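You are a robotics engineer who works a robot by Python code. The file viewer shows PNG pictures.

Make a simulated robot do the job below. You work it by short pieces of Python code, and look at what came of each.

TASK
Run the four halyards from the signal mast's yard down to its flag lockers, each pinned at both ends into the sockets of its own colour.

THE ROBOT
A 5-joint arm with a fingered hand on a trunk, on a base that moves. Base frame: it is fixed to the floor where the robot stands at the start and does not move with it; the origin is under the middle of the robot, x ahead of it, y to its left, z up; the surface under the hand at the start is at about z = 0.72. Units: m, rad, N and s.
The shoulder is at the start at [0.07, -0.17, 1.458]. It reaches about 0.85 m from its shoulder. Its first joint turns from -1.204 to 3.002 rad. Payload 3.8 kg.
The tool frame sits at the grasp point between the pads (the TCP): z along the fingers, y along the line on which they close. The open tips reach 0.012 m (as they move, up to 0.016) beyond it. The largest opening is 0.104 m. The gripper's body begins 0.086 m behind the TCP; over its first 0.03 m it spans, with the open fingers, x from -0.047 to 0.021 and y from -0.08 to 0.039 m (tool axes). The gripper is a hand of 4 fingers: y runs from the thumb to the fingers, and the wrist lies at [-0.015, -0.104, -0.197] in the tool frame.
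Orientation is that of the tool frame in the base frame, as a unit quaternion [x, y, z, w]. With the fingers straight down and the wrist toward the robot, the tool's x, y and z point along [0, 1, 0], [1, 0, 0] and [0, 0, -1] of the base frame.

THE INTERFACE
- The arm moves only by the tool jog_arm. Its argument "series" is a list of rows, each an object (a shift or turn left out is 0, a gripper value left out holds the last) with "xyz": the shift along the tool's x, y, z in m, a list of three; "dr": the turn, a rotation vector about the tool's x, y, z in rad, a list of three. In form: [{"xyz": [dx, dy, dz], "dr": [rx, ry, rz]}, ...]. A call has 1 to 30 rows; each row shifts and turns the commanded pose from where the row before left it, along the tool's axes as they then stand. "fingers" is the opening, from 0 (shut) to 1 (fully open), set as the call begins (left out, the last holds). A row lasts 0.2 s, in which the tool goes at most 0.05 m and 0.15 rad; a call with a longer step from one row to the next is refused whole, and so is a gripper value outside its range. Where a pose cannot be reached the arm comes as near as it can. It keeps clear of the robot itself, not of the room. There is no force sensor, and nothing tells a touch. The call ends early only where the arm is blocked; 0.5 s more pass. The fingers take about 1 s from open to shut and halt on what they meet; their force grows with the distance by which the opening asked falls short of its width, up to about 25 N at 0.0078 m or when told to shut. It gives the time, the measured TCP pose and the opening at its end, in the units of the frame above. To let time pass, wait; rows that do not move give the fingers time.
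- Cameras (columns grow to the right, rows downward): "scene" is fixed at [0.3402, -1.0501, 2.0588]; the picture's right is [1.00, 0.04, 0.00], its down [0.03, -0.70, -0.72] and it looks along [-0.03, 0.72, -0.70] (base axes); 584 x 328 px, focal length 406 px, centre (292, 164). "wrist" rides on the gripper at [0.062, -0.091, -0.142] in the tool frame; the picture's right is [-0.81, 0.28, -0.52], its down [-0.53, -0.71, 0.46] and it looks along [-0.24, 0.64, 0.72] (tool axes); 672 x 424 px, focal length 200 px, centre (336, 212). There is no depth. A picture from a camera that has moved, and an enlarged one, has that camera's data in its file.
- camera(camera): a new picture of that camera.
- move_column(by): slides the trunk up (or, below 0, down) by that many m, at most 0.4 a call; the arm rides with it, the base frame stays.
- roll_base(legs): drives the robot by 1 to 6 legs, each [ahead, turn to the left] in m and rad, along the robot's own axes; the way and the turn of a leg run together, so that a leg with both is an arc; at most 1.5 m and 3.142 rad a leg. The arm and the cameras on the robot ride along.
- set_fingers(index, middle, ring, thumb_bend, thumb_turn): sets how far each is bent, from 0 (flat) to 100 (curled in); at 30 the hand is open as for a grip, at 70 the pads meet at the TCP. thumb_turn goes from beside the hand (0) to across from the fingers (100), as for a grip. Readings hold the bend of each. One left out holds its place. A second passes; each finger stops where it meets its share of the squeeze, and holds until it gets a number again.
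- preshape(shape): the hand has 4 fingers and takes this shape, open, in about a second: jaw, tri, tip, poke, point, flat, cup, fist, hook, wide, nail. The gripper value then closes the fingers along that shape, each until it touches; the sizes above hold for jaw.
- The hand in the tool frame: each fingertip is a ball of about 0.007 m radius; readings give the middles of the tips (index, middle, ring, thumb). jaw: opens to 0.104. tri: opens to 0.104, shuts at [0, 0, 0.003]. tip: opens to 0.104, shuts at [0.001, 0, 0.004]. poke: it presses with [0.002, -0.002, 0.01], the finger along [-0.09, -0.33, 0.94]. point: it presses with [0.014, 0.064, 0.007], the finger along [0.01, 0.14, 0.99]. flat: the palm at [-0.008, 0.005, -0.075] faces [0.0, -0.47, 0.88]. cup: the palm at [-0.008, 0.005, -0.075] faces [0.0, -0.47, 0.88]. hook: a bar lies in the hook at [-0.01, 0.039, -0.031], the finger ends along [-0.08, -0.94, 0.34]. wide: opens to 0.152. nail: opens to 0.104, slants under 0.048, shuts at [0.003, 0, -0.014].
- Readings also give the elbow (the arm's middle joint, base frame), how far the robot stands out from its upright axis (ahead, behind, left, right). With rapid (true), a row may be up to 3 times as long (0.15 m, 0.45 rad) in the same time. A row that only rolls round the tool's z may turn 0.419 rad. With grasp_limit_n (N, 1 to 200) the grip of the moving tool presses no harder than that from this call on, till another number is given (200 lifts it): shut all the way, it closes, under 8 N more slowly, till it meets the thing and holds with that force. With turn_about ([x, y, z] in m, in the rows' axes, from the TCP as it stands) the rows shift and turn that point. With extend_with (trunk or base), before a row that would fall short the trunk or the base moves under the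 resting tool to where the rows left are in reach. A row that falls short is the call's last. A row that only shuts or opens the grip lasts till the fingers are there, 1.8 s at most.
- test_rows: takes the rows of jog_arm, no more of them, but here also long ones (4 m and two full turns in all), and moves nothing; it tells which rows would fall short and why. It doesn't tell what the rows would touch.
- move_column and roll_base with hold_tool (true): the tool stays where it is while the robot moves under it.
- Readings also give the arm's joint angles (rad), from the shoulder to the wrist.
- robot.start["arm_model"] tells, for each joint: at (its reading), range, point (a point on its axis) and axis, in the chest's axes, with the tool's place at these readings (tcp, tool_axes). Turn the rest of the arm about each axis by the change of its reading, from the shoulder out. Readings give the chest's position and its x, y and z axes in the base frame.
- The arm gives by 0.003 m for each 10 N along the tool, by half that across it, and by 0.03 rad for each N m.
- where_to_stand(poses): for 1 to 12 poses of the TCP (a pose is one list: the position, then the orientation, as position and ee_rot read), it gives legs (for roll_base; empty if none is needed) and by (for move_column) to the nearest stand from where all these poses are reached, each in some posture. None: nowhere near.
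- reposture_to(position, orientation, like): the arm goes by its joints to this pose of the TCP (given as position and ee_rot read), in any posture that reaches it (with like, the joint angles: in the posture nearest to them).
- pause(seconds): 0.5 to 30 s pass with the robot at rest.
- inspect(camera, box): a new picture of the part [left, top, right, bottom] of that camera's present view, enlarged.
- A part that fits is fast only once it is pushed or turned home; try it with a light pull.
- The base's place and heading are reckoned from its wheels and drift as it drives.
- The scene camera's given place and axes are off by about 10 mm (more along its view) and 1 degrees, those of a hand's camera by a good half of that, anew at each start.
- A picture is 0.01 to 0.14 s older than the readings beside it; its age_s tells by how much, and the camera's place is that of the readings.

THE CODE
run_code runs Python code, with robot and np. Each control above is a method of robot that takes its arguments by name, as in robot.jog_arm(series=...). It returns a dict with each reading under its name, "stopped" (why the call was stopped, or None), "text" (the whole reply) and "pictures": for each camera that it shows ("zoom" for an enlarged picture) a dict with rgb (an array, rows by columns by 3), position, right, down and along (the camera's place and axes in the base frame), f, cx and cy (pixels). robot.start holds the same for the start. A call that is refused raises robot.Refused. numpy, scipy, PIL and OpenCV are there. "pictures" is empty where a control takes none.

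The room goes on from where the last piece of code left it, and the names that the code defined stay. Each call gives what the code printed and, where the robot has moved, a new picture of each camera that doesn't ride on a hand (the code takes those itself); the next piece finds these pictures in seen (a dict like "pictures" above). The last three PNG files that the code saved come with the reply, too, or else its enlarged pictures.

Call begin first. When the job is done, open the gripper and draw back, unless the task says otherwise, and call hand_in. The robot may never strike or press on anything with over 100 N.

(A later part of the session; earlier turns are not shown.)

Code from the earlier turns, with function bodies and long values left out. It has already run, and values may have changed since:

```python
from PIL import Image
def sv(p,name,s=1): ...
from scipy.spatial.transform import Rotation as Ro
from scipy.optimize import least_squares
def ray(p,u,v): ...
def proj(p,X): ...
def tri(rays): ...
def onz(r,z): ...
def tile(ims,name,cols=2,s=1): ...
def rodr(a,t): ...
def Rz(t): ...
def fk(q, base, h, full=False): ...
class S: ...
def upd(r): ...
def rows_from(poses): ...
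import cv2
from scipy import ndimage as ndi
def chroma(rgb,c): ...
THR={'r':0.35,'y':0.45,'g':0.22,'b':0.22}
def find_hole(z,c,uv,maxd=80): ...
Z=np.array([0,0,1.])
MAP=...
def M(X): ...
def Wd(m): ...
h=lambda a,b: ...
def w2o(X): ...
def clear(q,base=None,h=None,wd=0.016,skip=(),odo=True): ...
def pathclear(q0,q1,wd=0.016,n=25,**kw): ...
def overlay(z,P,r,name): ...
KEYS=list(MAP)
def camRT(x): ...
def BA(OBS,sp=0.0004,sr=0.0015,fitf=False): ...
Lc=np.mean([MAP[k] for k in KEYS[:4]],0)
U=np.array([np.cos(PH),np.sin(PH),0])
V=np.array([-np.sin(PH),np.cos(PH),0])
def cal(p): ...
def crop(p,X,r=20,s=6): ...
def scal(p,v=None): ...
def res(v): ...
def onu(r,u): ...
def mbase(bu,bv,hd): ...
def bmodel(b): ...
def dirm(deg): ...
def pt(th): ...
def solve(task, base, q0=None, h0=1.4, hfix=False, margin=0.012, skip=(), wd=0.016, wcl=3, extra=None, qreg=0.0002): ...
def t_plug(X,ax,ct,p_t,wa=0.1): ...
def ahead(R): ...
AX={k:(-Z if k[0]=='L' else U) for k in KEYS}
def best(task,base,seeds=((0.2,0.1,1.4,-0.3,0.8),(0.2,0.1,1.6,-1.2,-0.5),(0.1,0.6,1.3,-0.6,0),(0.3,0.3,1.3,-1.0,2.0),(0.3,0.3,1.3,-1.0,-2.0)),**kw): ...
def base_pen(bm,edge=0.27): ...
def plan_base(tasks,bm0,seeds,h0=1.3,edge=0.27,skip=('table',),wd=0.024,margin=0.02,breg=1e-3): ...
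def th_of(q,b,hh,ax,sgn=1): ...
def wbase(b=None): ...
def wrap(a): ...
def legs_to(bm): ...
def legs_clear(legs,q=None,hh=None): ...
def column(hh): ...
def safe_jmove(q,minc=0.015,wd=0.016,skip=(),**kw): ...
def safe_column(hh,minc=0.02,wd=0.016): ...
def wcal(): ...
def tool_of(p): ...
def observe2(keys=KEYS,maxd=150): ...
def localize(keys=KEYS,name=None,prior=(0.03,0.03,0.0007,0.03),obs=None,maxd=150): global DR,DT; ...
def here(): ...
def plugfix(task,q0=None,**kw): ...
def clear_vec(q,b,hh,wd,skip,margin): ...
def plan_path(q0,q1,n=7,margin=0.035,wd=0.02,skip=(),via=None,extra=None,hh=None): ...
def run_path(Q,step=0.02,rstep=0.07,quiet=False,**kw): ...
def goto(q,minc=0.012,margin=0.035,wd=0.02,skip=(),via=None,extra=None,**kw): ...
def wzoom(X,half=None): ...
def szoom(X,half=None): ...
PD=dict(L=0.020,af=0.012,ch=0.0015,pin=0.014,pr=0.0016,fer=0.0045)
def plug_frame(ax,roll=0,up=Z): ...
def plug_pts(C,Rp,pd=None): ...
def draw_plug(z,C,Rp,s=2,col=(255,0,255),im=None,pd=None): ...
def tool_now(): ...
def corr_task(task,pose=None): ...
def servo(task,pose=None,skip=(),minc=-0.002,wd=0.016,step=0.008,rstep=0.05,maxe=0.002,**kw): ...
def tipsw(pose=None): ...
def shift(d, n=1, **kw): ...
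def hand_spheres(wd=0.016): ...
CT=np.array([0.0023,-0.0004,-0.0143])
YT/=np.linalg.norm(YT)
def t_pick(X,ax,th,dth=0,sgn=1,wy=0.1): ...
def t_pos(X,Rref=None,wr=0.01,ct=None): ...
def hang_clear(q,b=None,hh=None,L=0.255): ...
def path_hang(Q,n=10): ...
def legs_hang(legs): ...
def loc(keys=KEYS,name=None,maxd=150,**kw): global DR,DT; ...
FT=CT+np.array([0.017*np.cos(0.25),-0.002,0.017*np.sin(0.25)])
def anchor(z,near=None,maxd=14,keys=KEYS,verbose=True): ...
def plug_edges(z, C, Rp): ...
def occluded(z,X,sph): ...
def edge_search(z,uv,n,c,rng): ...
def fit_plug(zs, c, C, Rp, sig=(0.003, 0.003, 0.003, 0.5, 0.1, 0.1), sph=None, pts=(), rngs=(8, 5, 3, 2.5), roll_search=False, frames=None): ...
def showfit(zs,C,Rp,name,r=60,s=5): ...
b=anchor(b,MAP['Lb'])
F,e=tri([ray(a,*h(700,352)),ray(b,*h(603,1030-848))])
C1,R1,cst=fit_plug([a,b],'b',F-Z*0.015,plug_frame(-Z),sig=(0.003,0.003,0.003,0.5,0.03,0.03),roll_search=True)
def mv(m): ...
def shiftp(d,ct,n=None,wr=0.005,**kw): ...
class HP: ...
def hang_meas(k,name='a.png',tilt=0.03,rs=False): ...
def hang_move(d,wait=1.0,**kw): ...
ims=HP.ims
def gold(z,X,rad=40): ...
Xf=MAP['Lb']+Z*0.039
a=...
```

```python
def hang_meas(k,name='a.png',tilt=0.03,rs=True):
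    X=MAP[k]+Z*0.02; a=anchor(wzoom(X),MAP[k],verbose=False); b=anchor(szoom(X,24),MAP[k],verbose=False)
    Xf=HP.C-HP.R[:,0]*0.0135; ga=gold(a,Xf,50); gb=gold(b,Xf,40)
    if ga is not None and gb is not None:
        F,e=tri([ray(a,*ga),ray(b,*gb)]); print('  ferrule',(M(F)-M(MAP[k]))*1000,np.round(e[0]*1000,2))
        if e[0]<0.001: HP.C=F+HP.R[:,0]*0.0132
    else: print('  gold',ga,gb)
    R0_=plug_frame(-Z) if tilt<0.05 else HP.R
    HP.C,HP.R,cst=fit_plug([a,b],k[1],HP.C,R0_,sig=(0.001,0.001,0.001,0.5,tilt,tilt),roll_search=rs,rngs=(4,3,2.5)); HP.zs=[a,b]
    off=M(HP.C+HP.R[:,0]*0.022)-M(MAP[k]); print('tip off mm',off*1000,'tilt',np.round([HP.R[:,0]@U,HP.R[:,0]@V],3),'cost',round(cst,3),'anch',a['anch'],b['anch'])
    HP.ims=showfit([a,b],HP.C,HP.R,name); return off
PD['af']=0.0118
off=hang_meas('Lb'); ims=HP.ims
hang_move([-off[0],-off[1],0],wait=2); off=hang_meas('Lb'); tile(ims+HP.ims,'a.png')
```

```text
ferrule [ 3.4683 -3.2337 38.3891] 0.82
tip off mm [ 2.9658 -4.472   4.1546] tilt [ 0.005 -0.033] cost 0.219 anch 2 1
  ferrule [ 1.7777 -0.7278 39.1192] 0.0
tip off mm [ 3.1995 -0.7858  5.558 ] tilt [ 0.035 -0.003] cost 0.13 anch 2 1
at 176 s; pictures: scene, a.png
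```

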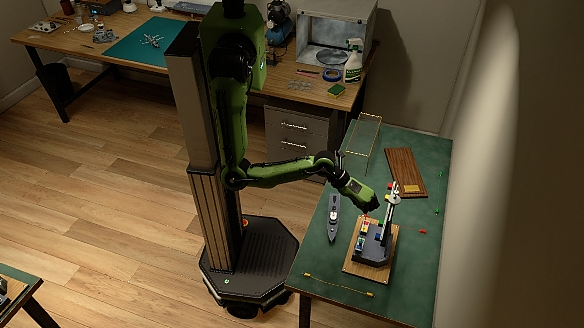

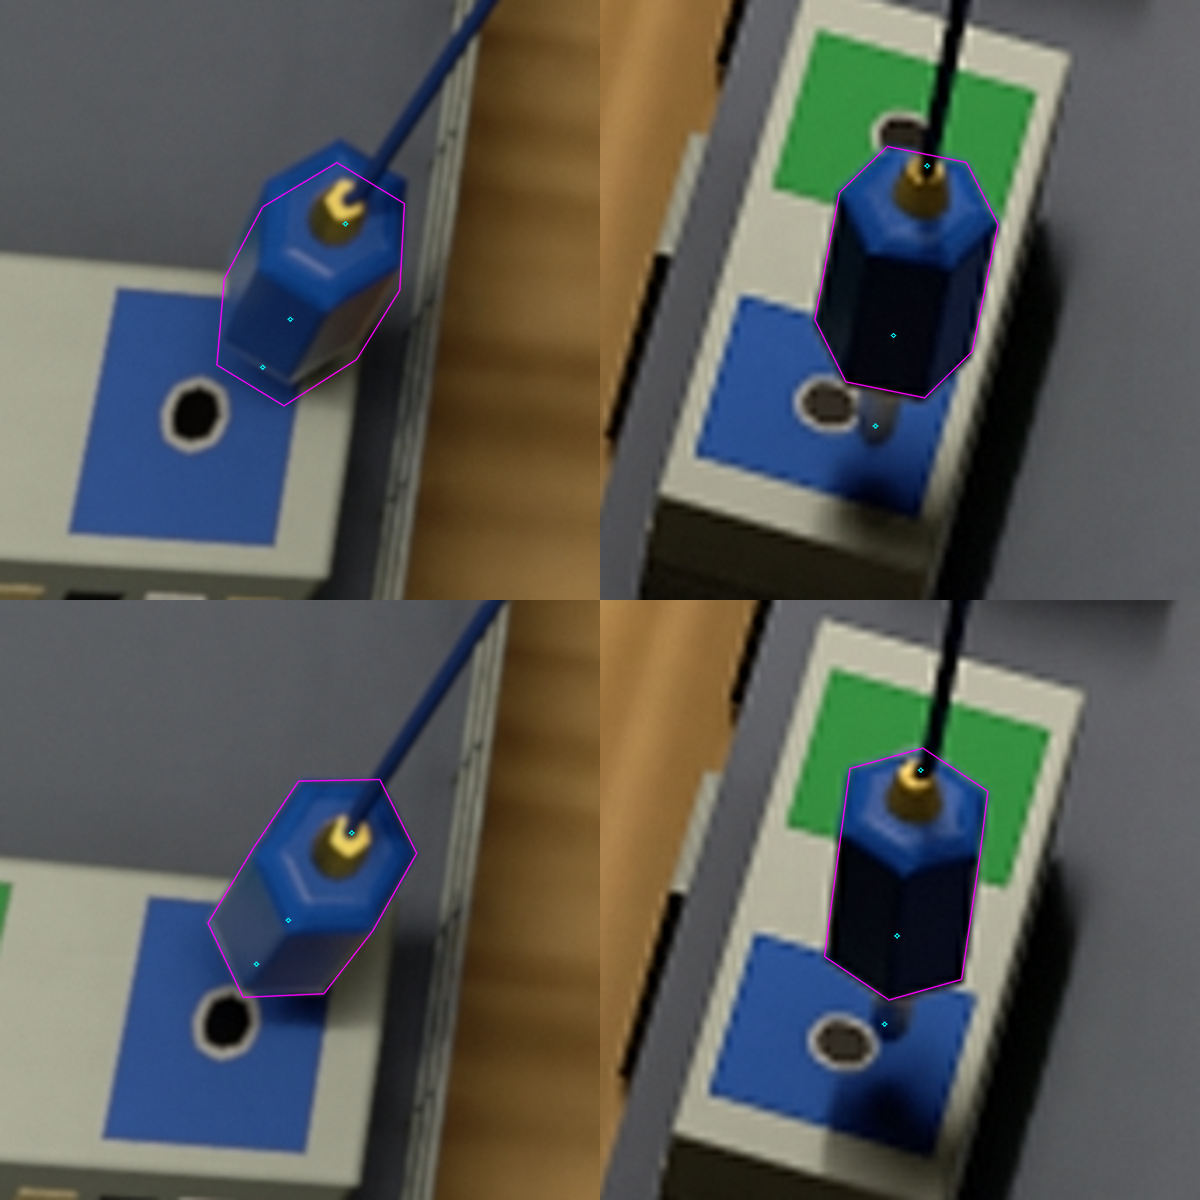

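```python
def ferr(k):
    X=MAP[k]+Z*0.02; Xf=HP.C-HP.R[:,0]*0.0135; a=anchor(wzoom(X),MAP[k],verbose=False); ga=gold(a,Xf,60)
    return None if ga is None else np.round((M(onz(ray(a,*ga),Xf[2]))-M(MAP[k]))[:2]*1000,2),a['anch'],round(a['age_s'],2)
print(ferr('Lb'),M(S.p))
hang_move([-0.002,0.0007,0],wait=0)
for i in range(10):
    print(S.r['clock'],ferr('Lb'),ferr('Lb'),M(S.p)); upd(robot.jog_arm(series=[{}]))
off=hang_meas('Lb')
```

```text
(array([ 1.13, -0.37]), 2, 0.03) [ 0.0011 -0.0749  1.0319]
176.9 (array([0.37, 0.26]), 2, 0.01) (array([0.08, 0.55]), 2, 0.04) [ 0.0003 -0.0727  1.0307]
178.2 (array([-0.34,  1.29]), 2, 0.04) (array([-1.03,  1.86]), 1, 0.03) [ 0.0004 -0.0728  1.0306]
179.5 (array([-1.37,  2.41]), 1, 0.04) (array([-1.47,  2.61]), 1, 0.04) [ 0.0004 -0.0728  1.0306]
180.8 (array([-1.58,  2.91]), 1, 0.02) (array([-1.56,  2.95]), 1, 0.03) [ 0.0004 -0.0728  1.0306]
182.0 (array([-1.56,  3.04]), 1, 0.02) (array([-1.6 ,  3.19]), 1, 0.02) [ 0.0004 -0.0728  1.0306]
183.4 (array([-1.6 ,  3.23]), 1, 0.03) (array([-1.6 ,  3.23]), 1, 0.03) [ 0.0004 -0.0728  1.0306]
183.7 (array([-1.63,  3.28]), 1, 0.03) (array([-1.61,  3.27]), 1, 0.03) [ 0.0003 -0.0728  1.0306]
184.0 (array([-1.66,  3.29]), 1, 0.03) (array([-1.64,  3.25]), 1, 0.03) [ 0.0004 -0.0728  1.0306]
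184.4 (array([-1.6 ,  3.31]), 1, 0.02) (array([-1.59,  3.31]), 1, 0.02) [ 0.0004 -0.0728  1.0306]
184.8 (array([-1.59,  3.33]), 1, 0.03) (array([-1.62,  3.32]), 1, 0.03) [ 0.0004 -0.0728  1.0306]
  ferrule [-0.7187  2.7703 38.0367] 0.15
tip off mm [-0.4227  1.4459  4.629 ] tilt [ 0.001 -0.038] cost 0.25 anch 1 1
at 185 s; pictures: scene, a.png
```

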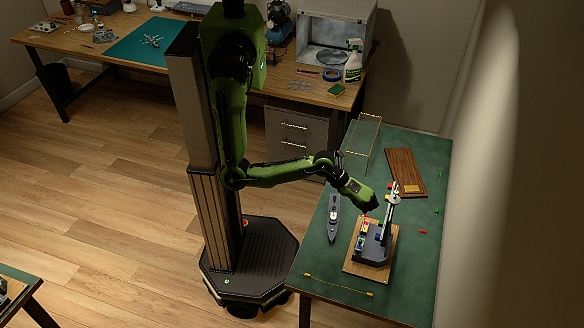

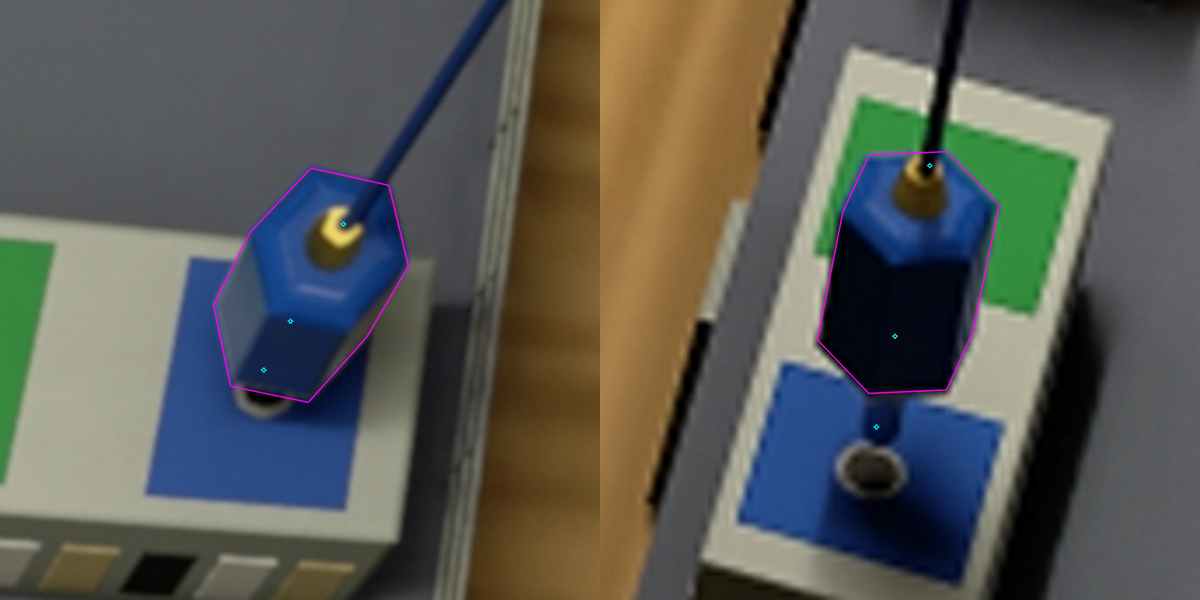

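```python
for i in range(4):
    off=hang_meas('Lb',tilt=0.006)
    if np.hypot(*off[:2])<0.0004: break
    hang_move([-off[0],-off[1],0.003-off[2]],wait=7)
ims=HP.ims
if np.hypot(*off[:2])<0.0007:
    hang_move([0,0,-off[2]-0.004],wait=3,n=6); off=hang_meas('Lb',tilt=0.1); ims=ims+HP.ims
tile(ims,'a.png')
```

```text
ferrule [-0.7243  2.7615 38.0119] 0.14
tip off mm [-0.3808  2.5368  4.5392] tilt [ 0.001 -0.001] cost 0.294 anch 1 1
  ferrule [-0.6314  1.1421 37.2732] 0.05
tip off mm [-0.2907  0.8742  3.6911] tilt [ 0.001 -0.002] cost 0.277 anch 1 1
  ferrule [-0.4452 -0.2144 35.8699] 0.03
tip off mm [-0.2723 -0.4769  2.5143] tilt [-0.001 -0.002] cost 0.23 anch 1 0
  ferrule [-0.4592 -0.2016 35.8981] 0.02
tip off mm [-0.2663 -0.4954  2.5002] tilt [-0.001 -0.003] cost 0.225 anch 1 0
  ferrule [-5.4405 -0.9819 31.8546] 0.07
tip off mm [-2.8765 -1.5989 -1.6818] tilt [ 0.07  -0.019] cost 0.192 anch 1 1
at 222 s; pictures: scene, a.png
```

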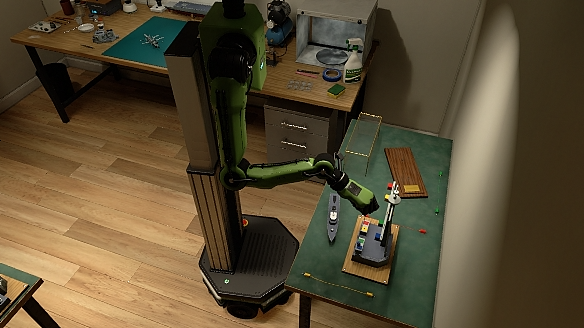

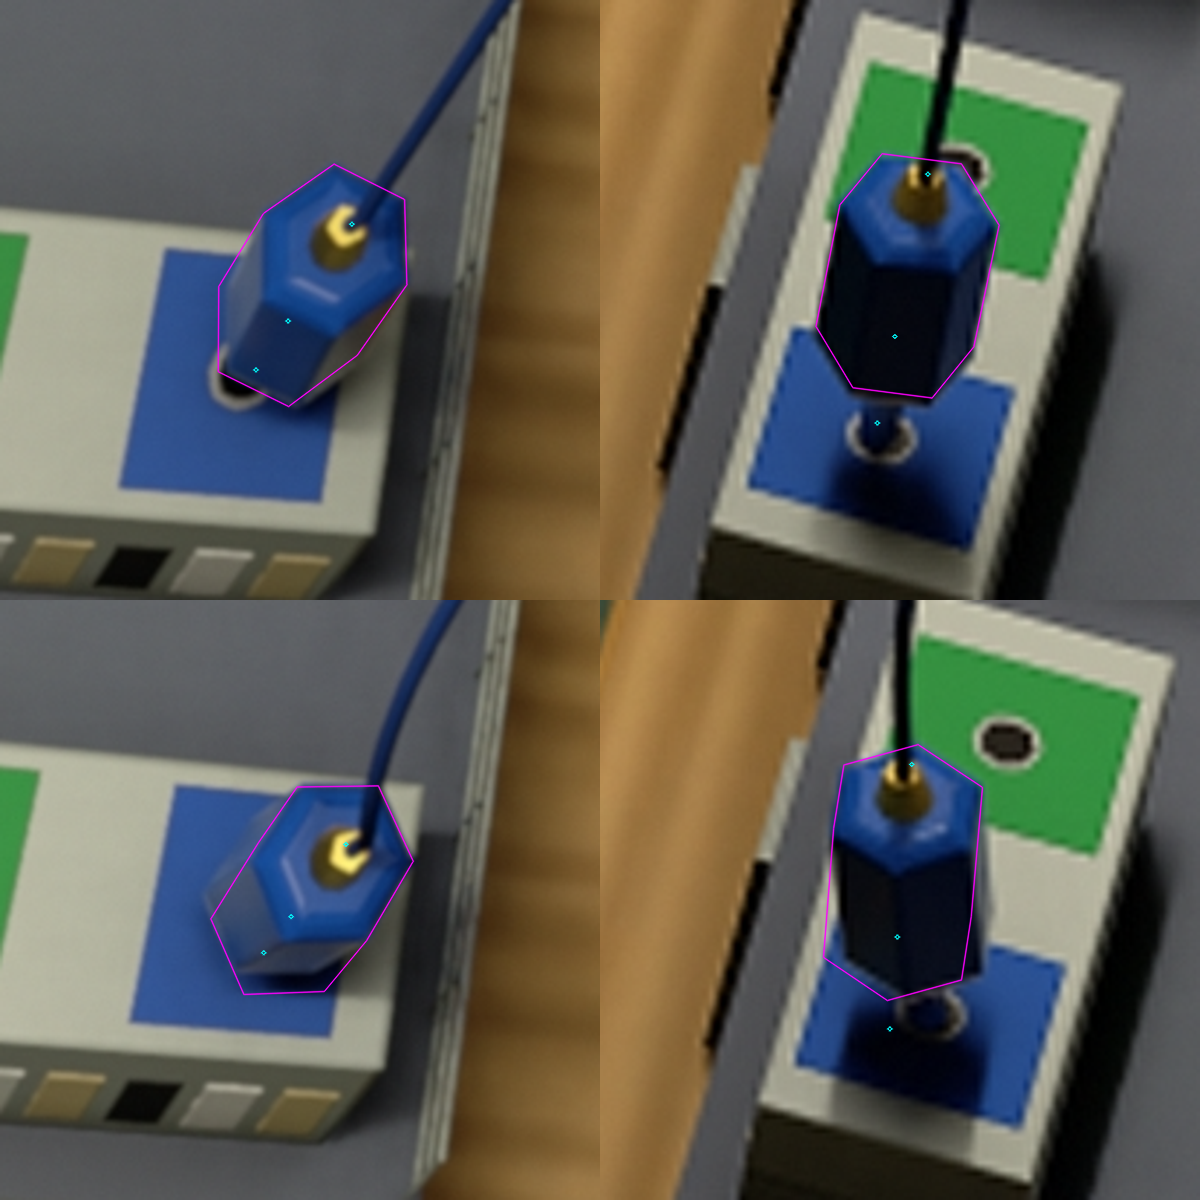

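```python
def fer3(k):
    X=MAP[k]+Z*0.02; a=anchor(wzoom(X),MAP[k],verbose=False); b=anchor(szoom(X,24),MAP[k],verbose=False)
    Xf=HP.C-HP.R[:,0]*0.0135; ga=gold(a,Xf,60); gb=gold(b,Xf,50); HP.zs=[a,b]
    if ga is None or gb is None: return None
    F,e=tri([ray(a,*ga),ray(b,*gb)]); return np.round((M(F)-M(MAP[k]))*1000,2),round(e[0]*1000,2)
print(fer3('Lb'),M(S.p))
hang_move([0,0,0.003],wait=6); print(fer3('Lb'),M(S.p))
ims=[]
for i in range(4):
    hang_move([0,0,-0.001],wait=3); print(fer3('Lb'),M(S.p)); ims+=showfit(HP.zs[1:],HP.C,HP.R,None)
tile(ims,'a.png',s=0.8)
```

```text
(array([-5.48, -1.  , 31.79]), 0.02) [ 0.0008 -0.0772  1.0231]
(array([ 0.35,  0.69, 32.91]), 0.28) [ 0.0001 -0.0775  1.0259]
(array([ 0.66,  1.99, 32.27]), 0.03) [ 0.0018 -0.0781  1.0247]
(array([ 0.11,  5.83, 31.72]), 0.06) [ 0.0004 -0.0785  1.0239]
(array([ 0.1 ,  5.83, 31.73]), 0.11) [ 0.0005 -0.0769  1.0227]
(array([ 0.11,  5.7 , 31.9 ]), 0.11) [-0.0001 -0.077   1.0228]
at 244 s; pictures: scene, a.png
```

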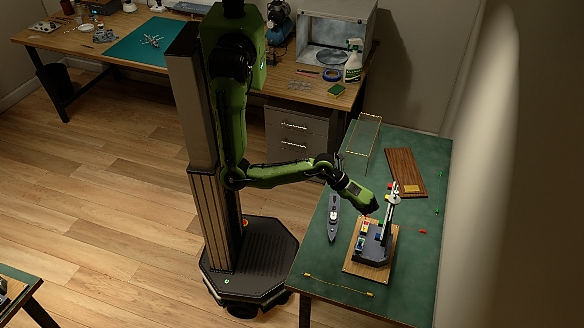

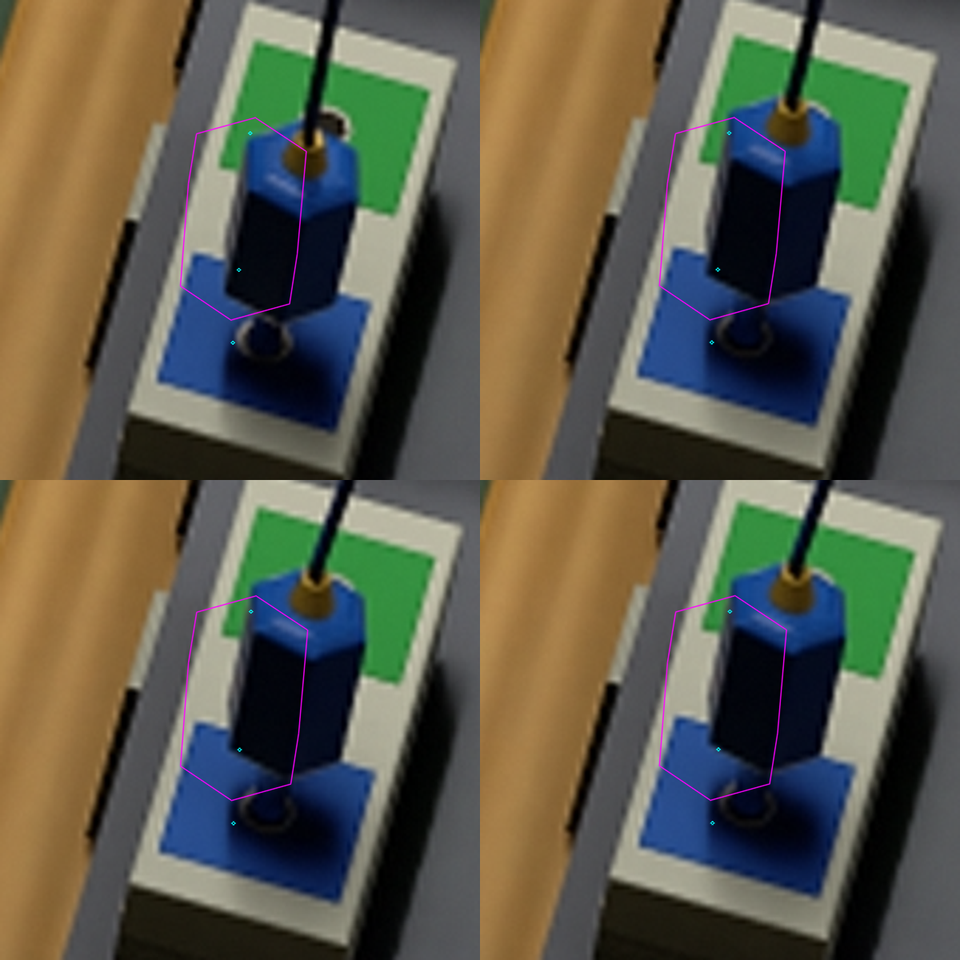

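```python
p0=M(S.p)
for d in ([0,-0.01,-0.02],[0,-0.025,-0.025],[-0.005,-0.02,-0.02]):
    hang_move(d,wait=2); HP.C=MAP['Lb']+Z*0.02; print(fer3('Lb'),M(S.p),clear(S.q))
a=wzoom(MAP['Lb']+Z*0.05,100); b=szoom(MAP['Lb']+Z*0.06,40); tile([a['rgb'],b['rgb']],'a.png')
```

```text
(array([ 0.09,  5.84, 31.66]), 0.12) [ 0.0014 -0.0869  1.0009] (0.0351, 'uyard', 4)
(array([ 0.06,  5.72, 31.77]), 0.12) [ 0.0012 -0.1134  0.9777] (0.0189, 'ant-0.12', 4)
(array([-0.19,  5.73, 32.  ]), 0.04) [-0.0046 -0.1324  0.9572] (0.0222, 'Yb', 3)
at 256 s; pictures: scene, a.png
```

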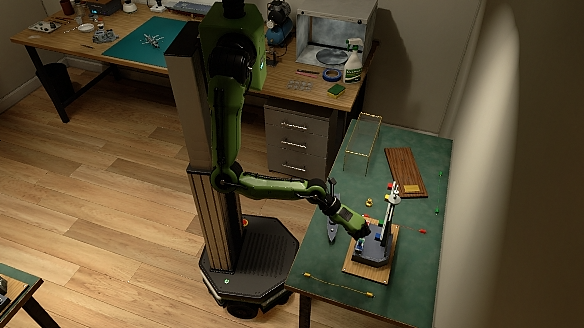

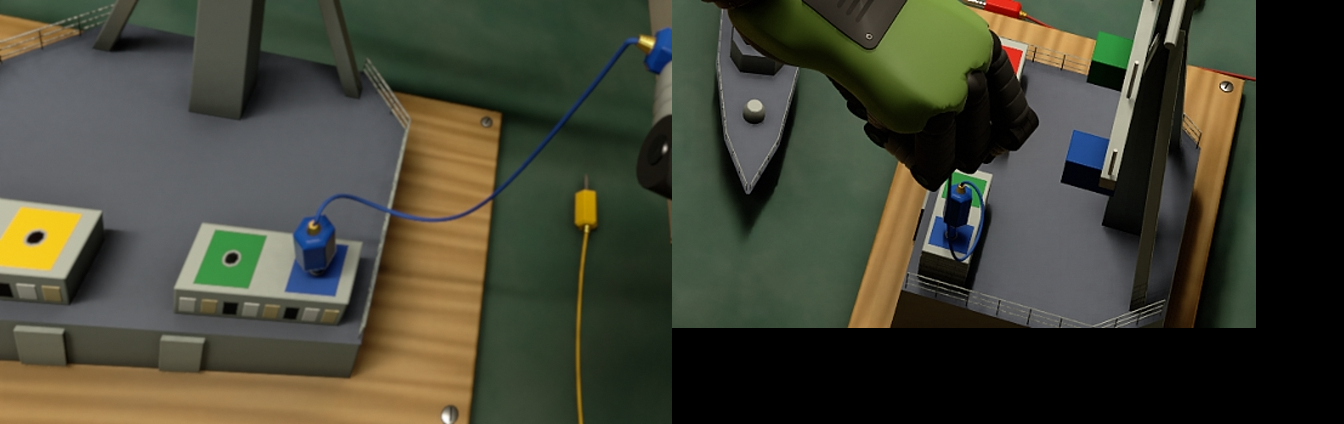

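```python
hang_move((p0-M(S.p))*[1,1,1]+[-0.005,0,-0.01],wait=1); hang_move(p0-M(S.p),wait=2); print(fer3('Lb'))
hang_move([0,0,0.008],wait=2,n=4); HP.C=MAP['Lb']+Z*0.027; print(fer3('Lb'),S.w)
sv(HP.zs[1],'a.png')
b=wbase()
for uv in [(-0.085,-0.10),(-0.08,-0.13)]:
    for psi in range(30,100,10):
        e,_,q,hh,c=best(t_pick(Wd([*uv,0.7285]),dirm(psi),12,8),b,wd=0.028,wcl=0,skip=('table',))
        print(uv,psi,e,q,round(hh,3),c,th_of(q,b,hh,dirm(psi)))
```

```text
None
(array([-1.71,  0.4 , 37.37]), 0.27) 0.0044
(-0.085, -0.1) 30 0.012 [ 0.019   0.4844  2.4223 -1.9271  1.4481] 1.021 (0.0069, 'board', 4) 22.0
(-0.085, -0.1) 40 0.003 [-0.0032  0.4947  2.4333 -1.8668  1.3352] 1.02 (0.0038, 'board', 3) 20.2
(-0.085, -0.1) 50 0.0 [-0.1949  0.4989  2.2937 -1.4773  1.2789] 1.092 (0.0006, 'board', 3) 19.8
(-0.085, -0.1) 60 0.0 [-0.2893  0.3986  1.9032 -0.9253  1.1005] 1.221 (-0.0019, 'board', 3) 20.0
(-0.085, -0.1) 70 0.0 [-0.1087  0.2457  1.1948 -0.4035  0.7474] 1.383 (-0.0025, 'board', 2) 13.7
(-0.085, -0.1) 80 0.0 [-0.0573  0.227   1.1065 -0.3954  0.4932] 1.401 (-0.0043, 'board', 2) 4.7
(-0.085, -0.1) 90 0.01 [ 0.1011  0.1902  0.6728 -0.0885  0.3119] 1.452 (-0.0041, 'board', 2) 0.5
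(-0.08, -0.13) 30 0.004 [ 0.012   0.5683  2.4022 -1.9271  1.4941] 1.016 (0.0165, 'board', 1) 20.7
(-0.08, -0.13) 40 0.0 [-0.115   0.5737  2.3293 -1.6872  1.4121] 1.061 (0.0115, 'board', 1) 18.5
(-0.08, -0.13) 50 0.0 [-0.2495  0.5406  2.1338 -1.2989  1.3035] 1.142 (0.0052, 'board', 2) 17.6
(-0.08, -0.13) 60 0.0 [-0.2342  0.3696  1.5339 -0.607   1.065 ] 1.308 (-0.0011, 'board', 2) 20.0
(-0.08, -0.13) 70 0.0 [-0.0795  0.284   1.1297 -0.3966  0.7322] 1.39 (-0.0076, 'board', 2) 10.4
(-0.08, -0.13) 80 0.002 [ 0.1275  0.2318  0.6175 -0.0895  0.4559] 1.451 (-0.0076, 'board', 2) 3.3
(-0.08, -0.13) 90 0.013 [ 0.0924  0.2318  0.6858 -0.0889  0.34  ] 1.445 (-0.0065, 'board', 2) -0.9
at 269 s; pictures: scene, a.png
```

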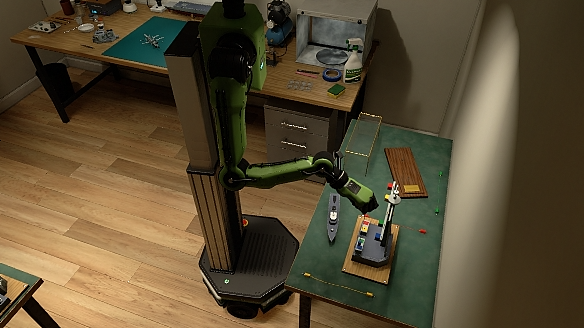

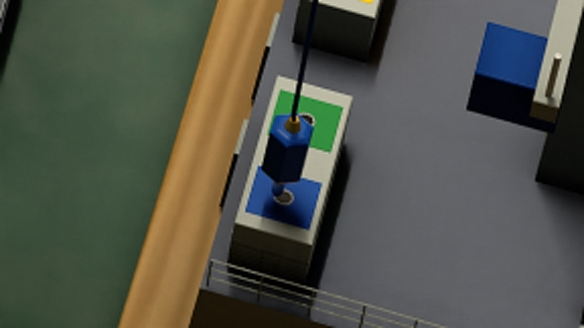

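```python
hang_move([-0.005,0,0.02],wait=0)
R0=here()[1]
def line_q(pts,ct,Rref,q0=None,wr=0.003,hh=None):
    q=S.q if q0 is None else q0; Q=[q]; E=[]
    for X in pts:
        q,_,e=solve(t_pos(X,Rref,wr,ct),wbase(),q,h0=S.h if hh is None else hh,hfix=True,wcl=0,qreg=1e-4); p,R=fk(q,wbase(),S.h if hh is None else hh); E.append(round(float(np.linalg.norm(p+R@ct-X)),4)); Q.append(q)
    return Q,E
Q,E=line_q([Wd([-0.05,-0.09,1.06]),Wd([-0.113,-0.085,1.06])],FT,R0); print(E,Q[-1],path_hang(Q),[pathclear(a,b) for a,b in zip(Q[:-1],Q[1:])])
run_path(Q,step=0.006)
upd(robot.pause(seconds=4))
safe_column(S.h-0.08); upd(robot.pause(seconds=4))
p,R=tool_now(); print(M(p+R@FT))
X=Wd([-0.113,-0.085,0.75]); a=wzoom(X); b=szoom(X,30); tile([a['rgb'],b['rgb']],'a.png')
ga=gold(a,X+Z*0.015,80); gb=gold(b,X+Z*0.015,80); print(ga,gb); F,e=tri([ray(a,*ga),ray(b,*gb)]); print(M(F),e)
```

```text
[0.0, 0.0] [-0.4157  0.5939  2.2754 -1.0862  0.9674] (-0.0047, 'lockR') [(0.0755, 'uyard', 2), (0.1045, 'ant-0.12', 3)]
at [-0.113  -0.1014  1.0472] q err [-0.0033  0.0011 -0.0034  0.0062  0.0046] h 1.4581 w 0.0044
[-0.1129 -0.0856  0.9798]
[352.0329 185.0988] [300.9286 137.4592]
[-0.1119 -0.0848  0.7682] [1.4841711597470135e-05, 1.4841711597576556e-05]
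at 288 s; pictures: scene, a.png
```

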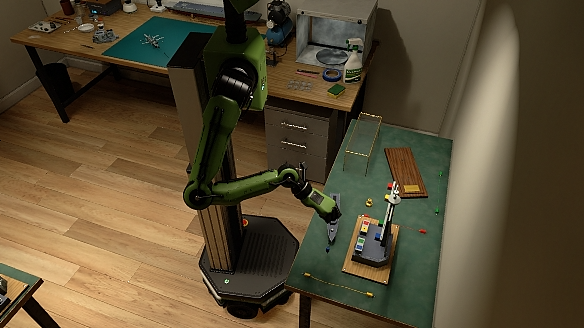

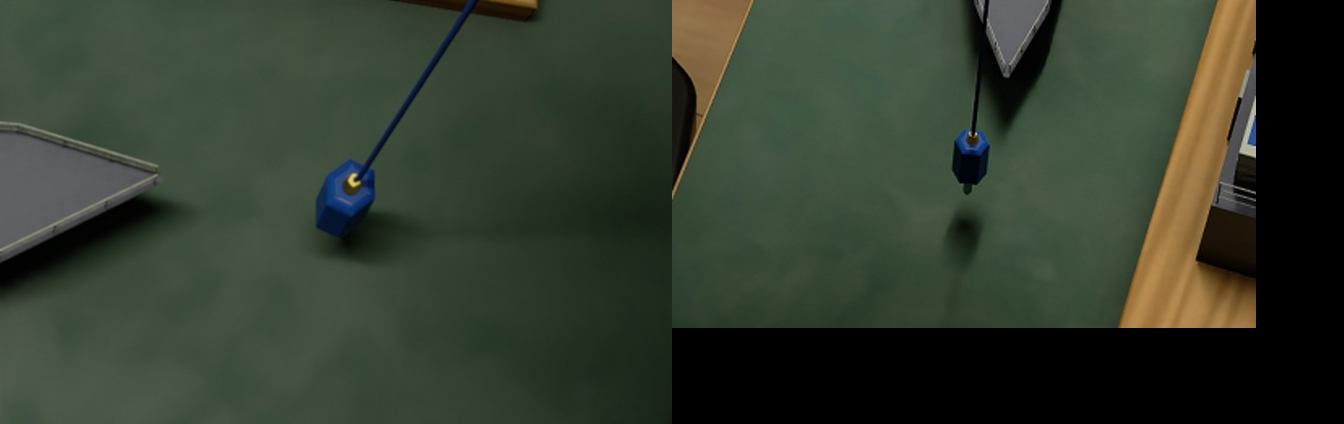

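```python
p,R=here(); F0=p+R@FT; d=-dirm(65)
pts=[F0-Z*0.0145]+[F0-Z*0.0145+d*(0.036*np.sin(t)+0.012)-Z*0.035*(1-np.cos(t)) for t in np.radians([10,30,50,65,80])]
pts+=[pts[-1]+d*0.02-Z*0.012]
Q,E=line_q(pts,FT,R); print(E,Q[-1])
run_path(Q,step=0.002); upd(robot.pause(seconds=3))
X=Wd([-0.12,-0.10,0.73]); a=wzoom(X); b=szoom(X,30); tile([a['rgb'],b['rgb']],'a.png')
```

```text
[0.0, 0.0, 0.0, 0.0, 0.0, 0.0, 0.0] [-0.611   0.8106  2.0975 -0.7768  1.2076]
at [-0.1402 -0.1646  0.9116] q err [0.     0.0024 0.0005 0.0058 0.0034] h 1.3781 w 0.0043
at 302 s; pictures: scene, a.png
```

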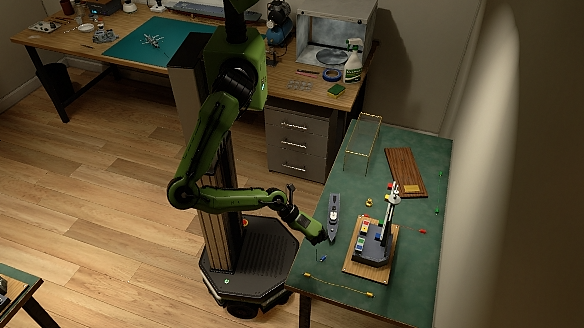

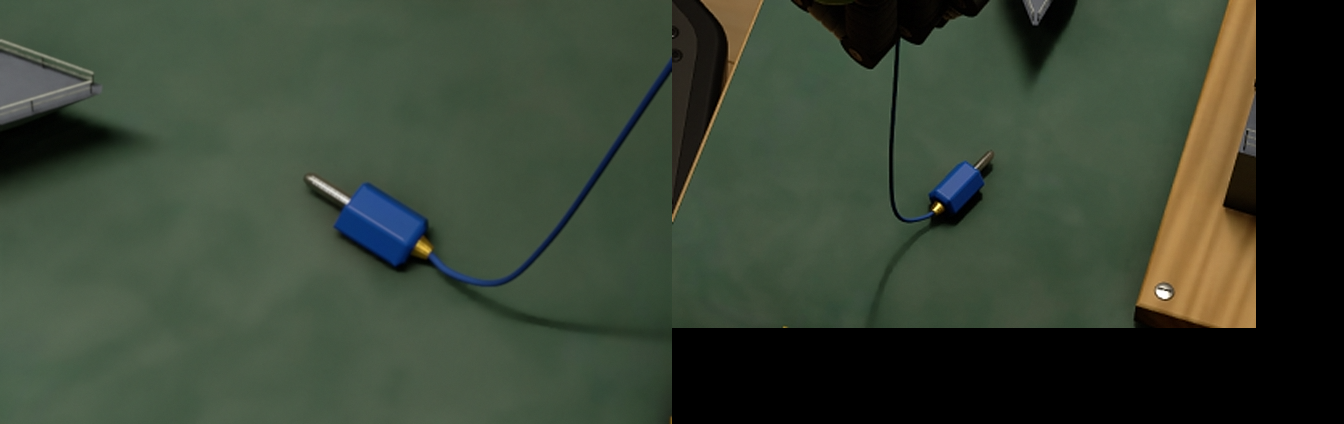

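```python
def t_place(X,p_t):
    return lambda p,R:np.r_[p+R@CT-X,0.1*(R@YT)[2],0.1*(R@p_t)[2]]
pb=np.array([-np.cos(0.25),0,-np.sin(0.25)])
Xp=Wd([-0.05,-0.172,0.7285])
for hh in (1.378,1.33,1.28):
    q,_,e=solve(t_place(Xp,pb),wbase(),[0,0.3,1.2,-0.5,0.7],h0=hh,hfix=True,wcl=0); R=fk(q,wbase(),hh)[1]; print(hh,q,e,clear(q,h=hh,wd=0.025,skip=('table',)),ahead(R),M(Lc*[1,1,0]+R@pb))
```

```text
1.378 [-0.0194  0.3489  1.0522 -0.39    0.9316] 1.79702212238027e-07 (0.0224, 'board', 8) (-13, 49) [-0.5037 -0.8639  0.    ]
1.33 [-0.1071  0.3976  1.3265 -0.5937  1.0104] 2.5240333566342636e-07 (0.0218, 'board', 8) (-15, 49) [-0.5299 -0.8481  0.    ]
1.28 [-0.1617  0.4521  1.5541 -0.7911  1.0999] 4.2576501794134303e-07 (0.021, 'board', 8) (-17, 49) [-0.5698 -0.8218  0.    ]
at 302 s; pictures: none, as the robot has not moved
```

```python
Q=[S.q]
for m in ([-0.135,-0.172,0.885],[-0.11,-0.178,0.845],[-0.075,-0.176,0.80],[-0.055,-0.173,0.76],[-0.05,-0.172,0.738]):
    q,_,e=plugfix(t_place(Wd(m),pb),Q[-1]); Q.append(q); print(e,pathclear(Q[-2],q))
run_path(Q,step=0.006,rstep=0.03)
servo(t_place(Xp,pb),step=0.003); print(tipsw())
r=upd(robot.jog_arm(series=[{}]*4,fingers=0.22)); ims=[wzoom(Xp)['rgb']]
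shift(0.012*Z,3); shift(0.04*Z,3)
b=szoom(Wd([-0.1,-0.14,0.73]),40); tile(ims+[wzoom(Xp,110)['rgb'],b['rgb']],'a.png')
```

```text
2.535528467752639e-07 (0.141, 'Yb', 4)
1.5397664696643676e-07 (0.1175, 'table', 0)
1.7982465405881945e-07 (0.0725, 'table', 0)
1.7886441271528178e-07 (0.0325, 'table', 0)
1.0864066962143206e-07 (0.0105, 'table', 0)
at [-0.0498 -0.1716  0.7216] q err [ 0.0002 -0.0001  0.0017 -0.0097  0.0024] h 1.3781 w 0.0039
[[-0.0408 -0.1748  0.7308]
 [-0.0601 -0.1651  0.731 ]]
at 317 s; pictures: scene, a.png
```

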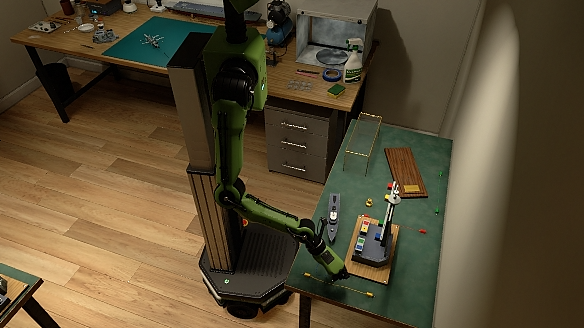

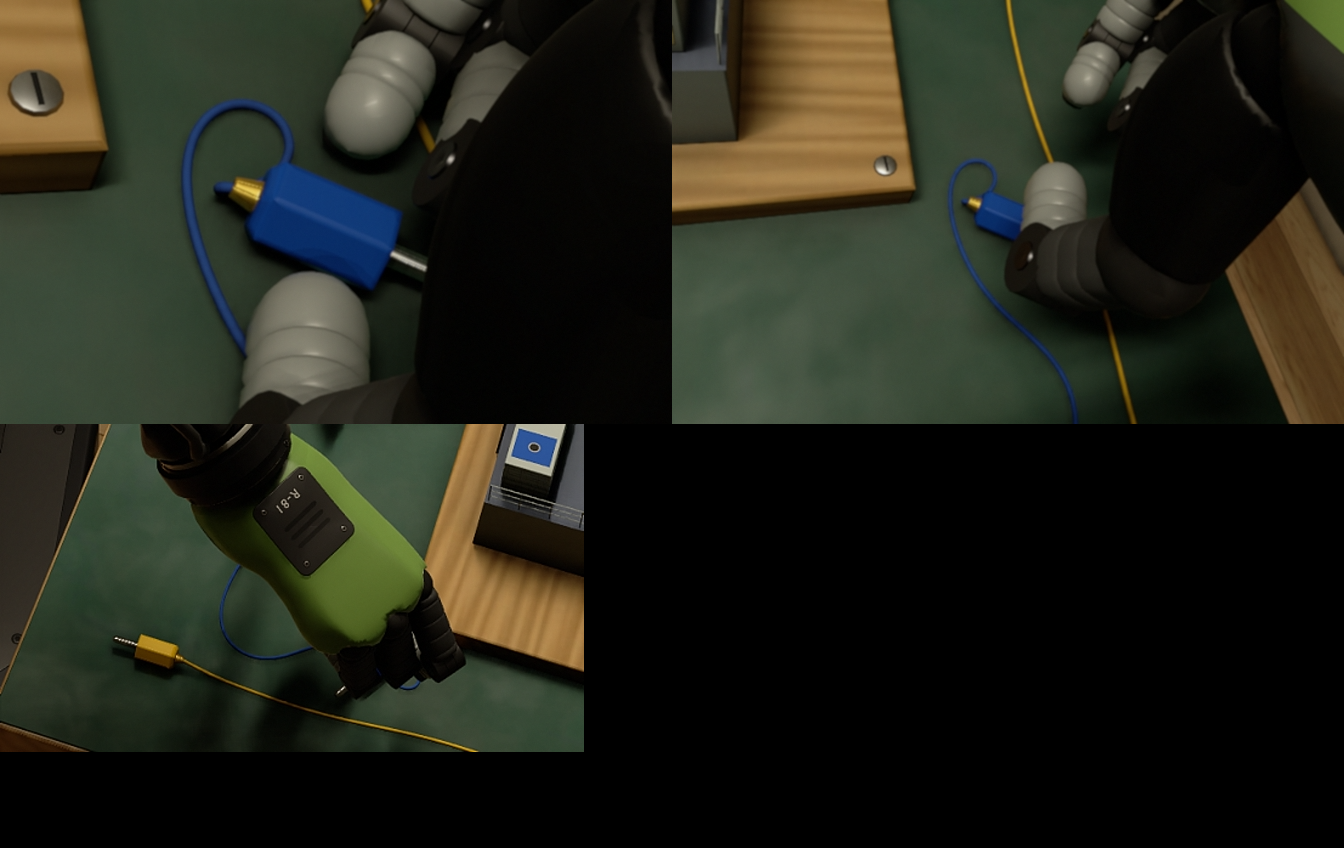

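```python
ZT=0.7265
def hand_world(z=None):
    p,R=(z['tp'],z['tR']) if z is not None else tool_now()
    H=hand_spheres(np.linalg.norm(S.tips[0]-S.tips[3])-0.014).copy(); di=S.tips[0]-H[0,:3]; dt=S.tips[3]-H[8,:3]; H[0:3,:3]+=di; H[8:11,:3]+=dt
    H=H[:23]; return np.c_[H[:,:3]@R.T+p,H[:,3]]
def lying(z,c,X,zc=ZT,rad=0.025,sph=None,ax0=None):
    m=cv2.GaussianBlur(chroma(z['rgb'],c),(0,0),0.8)>(THR[c]+(0.15 if c=='g' else 0.05)); mm=z['f']*1e-3/((X-z['position'])@z['along']); k=max(3,int(mm*5))
    m=cv2.morphologyEx(m.astype(np.uint8),cv2.MORPH_OPEN,cv2.getStructuringElement(cv2.MORPH_ELLIPSE,(k,k))); lab,n=ndi.label(m); best=None
    for i in range(1,n+1):
        yy,xx=np.nonzero(lab==i)
        if len(xx)<60*mm*mm: continue
        P=onz(ray(z,xx.mean()+.5,yy.mean()+.5),zc); d=np.linalg.norm((P-X)[:2])
        if d<rad and (best is None or d<best[0]): best=(d,P)
    if best is None: print('not found'); return None
    out=[]
    for da in (-25,-12,0,12,25):
        out.append(fit_plug([z],c,best[1],plug_frame(Rz(np.radians(da))@ax0),sig=(0.003,0.003,0.00005,0.03,0.01,0.3),sph=sph,rngs=(10,6,3,2.5) if mm>4 else (5,3,2)))
    C,Rp,cst=min(out,key=lambda x:x[2]); print('lying',M(C),round(np.degrees(np.arctan2(Rp[:,0]@V,Rp[:,0]@U)),1),round(cst,3)); return C,Rp
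def psi(ax): return np.degrees(np.arctan2(ax@V,ax@U))
def flat(ax): a=np.array(ax)*[1,1,0]; return a/np.linalg.norm(a)
z=wzoom(Wd([-0.12,-0.11,ZT])); C,Rp=lying(z,'b',Wd([-0.12,-0.11,ZT]),ax0=dirm(60)); showfit([z],C,Rp,'a.png'); ax=flat(Rp[:,0])
Xg=C-ax*0.0015
q,hh,e=solve(t_pick(Xg,ax,17,3),wbase(),[-0.3,0.4,1.8,-0.8,1.1],h0=1.25,wd=0.028,skip=('table',),wcl=0); print(q,hh,e,clear(q,h=hh,wd=0.028,skip=('table',)),clear(q,h=hh),th_of(q,wbase(),hh,ax))
for k in ('Yb','Yg','Yy','Yr'):
  for th in (10,17):
    e,_,q2,h2,c=best(t_plug(MAP[k]-0.0105*U,U,CT,pt(th)),wbase(),seeds=((0.2,0.1,1.5,-1.3,2.0),),h0=1.46,wd=0.009); print(k,th,e,q2,h2,c,ahead(fk(q2,wbase(),h2)[1]))
```

```text
lying [-0.1191 -0.1088  0.7265] 67.5 0.169
[-0.3507  0.3718  1.7616 -0.7453  0.9316] 1.2788749026376551 5.2750654744977665e-05 (0.0188, 'board', 4) (-0.001, 'table', 0) 14.4
Yb 10 0.0 [ 0.3715  0.2874  1.2622 -1.5327  1.7667] 1.4630623706395878 (0.0033, 'Yb', 0) (-61, 73)
Yb 17 0.0 [ 0.2999  0.292   1.3405 -1.4462  1.8624] 1.4647501815121893 (0.0032, 'Yb', 0) (-46, 70)
Yg 10 0.002 [ 0.4477  0.2275  1.5874 -1.9271  1.7853] 1.3488677361485697 (0.0029, 'Yb', 4) (-54, 77)
Yg 17 0.002 [ 0.4152  0.2379  1.7148 -1.9271  1.8627] 1.3230748492482134 (0.004, 'Yb', 4) (-39, 73)
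Yy 10 0.0 [ 0.4303  0.0153  1.2474 -1.5385  1.8715] 1.4581402269205657 (0.0032, 'Yy', 0) (5, 82)
Yy 17 0.0 [ 0.3598  0.0125  1.3319 -1.4535  1.9534] 1.4586662647994917 (0.0031, 'Yy', 0) (8, 76)
Yr 10 0.003 [ 0.4534 -0.0731  1.1533 -1.4479  1.9224] 1.4699981863735814 (0.0036, 'Yy', 5) (35, 80)
Yr 17 0.001 [ 0.5078 -0.096   1.6824 -1.9271  2.0122] 1.29174852502217 (0.0045, 'Yr', 0) (31, 74)
at 317 s; pictures: a.png
```

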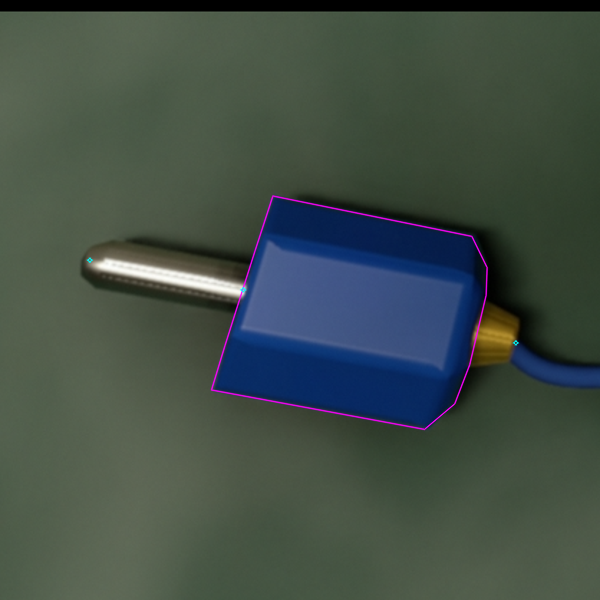

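```python
PD['pin']=0.0138; TIP=0.0228
def pick_hover(C,ax,c,th,dth,qseed,hz=0.02,back=0.0015,minc=0.008,via=None):
    Xg=C-ax*back; qh,_,e=plugfix(t_pick(Xg+hz*Z,ax,th,dth),qseed); print('hover',qh,e); assert e<0.003
    goto(qh,minc=minc,margin=0.03,wd=0.026,via=via,fingers=0.25,step=0.015)
def pick_down(C,ax,c,th,dth,back=0.0015,zc=ZT,name='a.png'):
    ims=[]
    for hz in (0.009,0.004):
        servo(t_pick(C-ax*back+(0.0012+hz)*Z,ax,th,dth),wd=0.026,maxe=0.004); z=wzoom(C); sph=hand_world(z)
        C,Rp,cst=fit_plug([z],c,C,plug_frame(ax),sig=(0.003,0.003,0.00005,0.03,0.01,0.1),sph=sph,rngs=(12,6,3,2.5)); ax=flat(Rp[:,0]); ims+=showfit([z],C,Rp,None)
        print('plug',M(C),round(psi(ax),1),round(cst,3),'in tool',z['tR'].T@(C-z['tp'])-CT)
    # final: relative to this same picture
    servo(t_pick(C-ax*back+0.0035*Z,ax,th,dth),pose=(z['tp'],z['tR']),wd=0.026,maxe=0.004)
    shift(-0.004*Z,2); print('tips',tipsw(),'th',th_of(S.q,wbase(),S.h,ax))
    z=wzoom(C); C,Rp,cst=fit_plug([z],c,C,plug_frame(ax),sig=(0.003,0.003,0.00005,0.03,0.01,0.1),sph=hand_world(z),rngs=(12,6,3,2.5)); ims+=showfit([z],C,Rp,None)
    print('in tool',z['tR'].T@(C-z['tp'])-CT,z['tR'].T@Rp[:,0]); tile(ims,name,cols=3,s=0.75)
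    return C,flat(Rp[:,0])
def pick_close(C,name='b.png'):
    r=upd(robot.jog_arm(series=[{}],fingers=0.0,grasp_limit_n=5)); print(S.w,S.tips[[0,3]].ravel()); ims=[wzoom(C)['rgb']]
    shift(0.006*Z,2); print(S.w)
    if S.w>0.005:
        shift(0.004*Z,1); r=upd(robot.jog_arm(series=[{}]*3,fingers=0.0,grasp_limit_n=10)); print(S.w,S.tips[[0,3]].ravel())
    ims.append(wzoom(C+0.008*Z)['rgb']); tile(ims,name)
shift(0.08*Z,5); safe_column(1.28)
pick_hover(C,ax,'b',15,3,q)
C,ax=pick_down(C,ax,'b',15,3)
```

```text
hover [-0.3585  0.3904  1.8309 -0.8172  0.9388] 3.1125828264513186e-05
path (0.0189, 'table', 8)
at [-0.1186 -0.1082  0.7322] q err [-0.0025 -0.0034  0.0031 -0.0018 -0.0038] h 1.2814 w 0.0251
plug [-0.12   -0.11    0.7265] 68.0 0.165 in tool [-0.0015 -0.0012  0.009 ]
plug [-0.1198 -0.1097  0.7265] 68.1 0.224 in tool [ 0.0004 -0.0014  0.0042]
tips [[-0.1012 -0.1185  0.7275]
 [-0.1394 -0.1035  0.7283]] th 13.6
in tool [0.0011 0.0005 0.0025] [ 0.9714 -0.0075  0.2373]
at 325 s; pictures: scene, a.png
```

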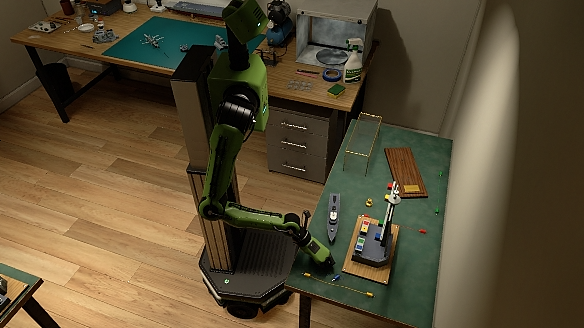

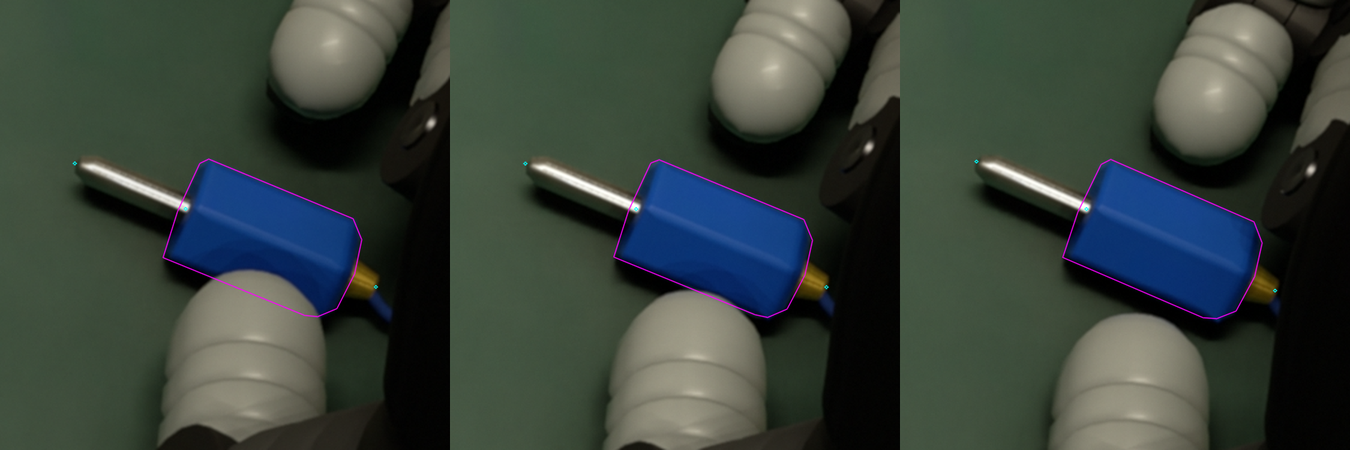

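```python
shift(-0.0012*Z,1); print(tipsw()); pick_close(C)
```

```text
[[-0.1022 -0.1191  0.7261]
 [-0.1402 -0.1038  0.7282]]
0.0084 [ 0.0043  0.0099 -0.0134  0.0037 -0.0146 -0.0158]
0.0064
0.0053 [ 0.0043  0.0089 -0.0133  0.0031 -0.013  -0.0149]
at 329 s; pictures: scene, b.png
```

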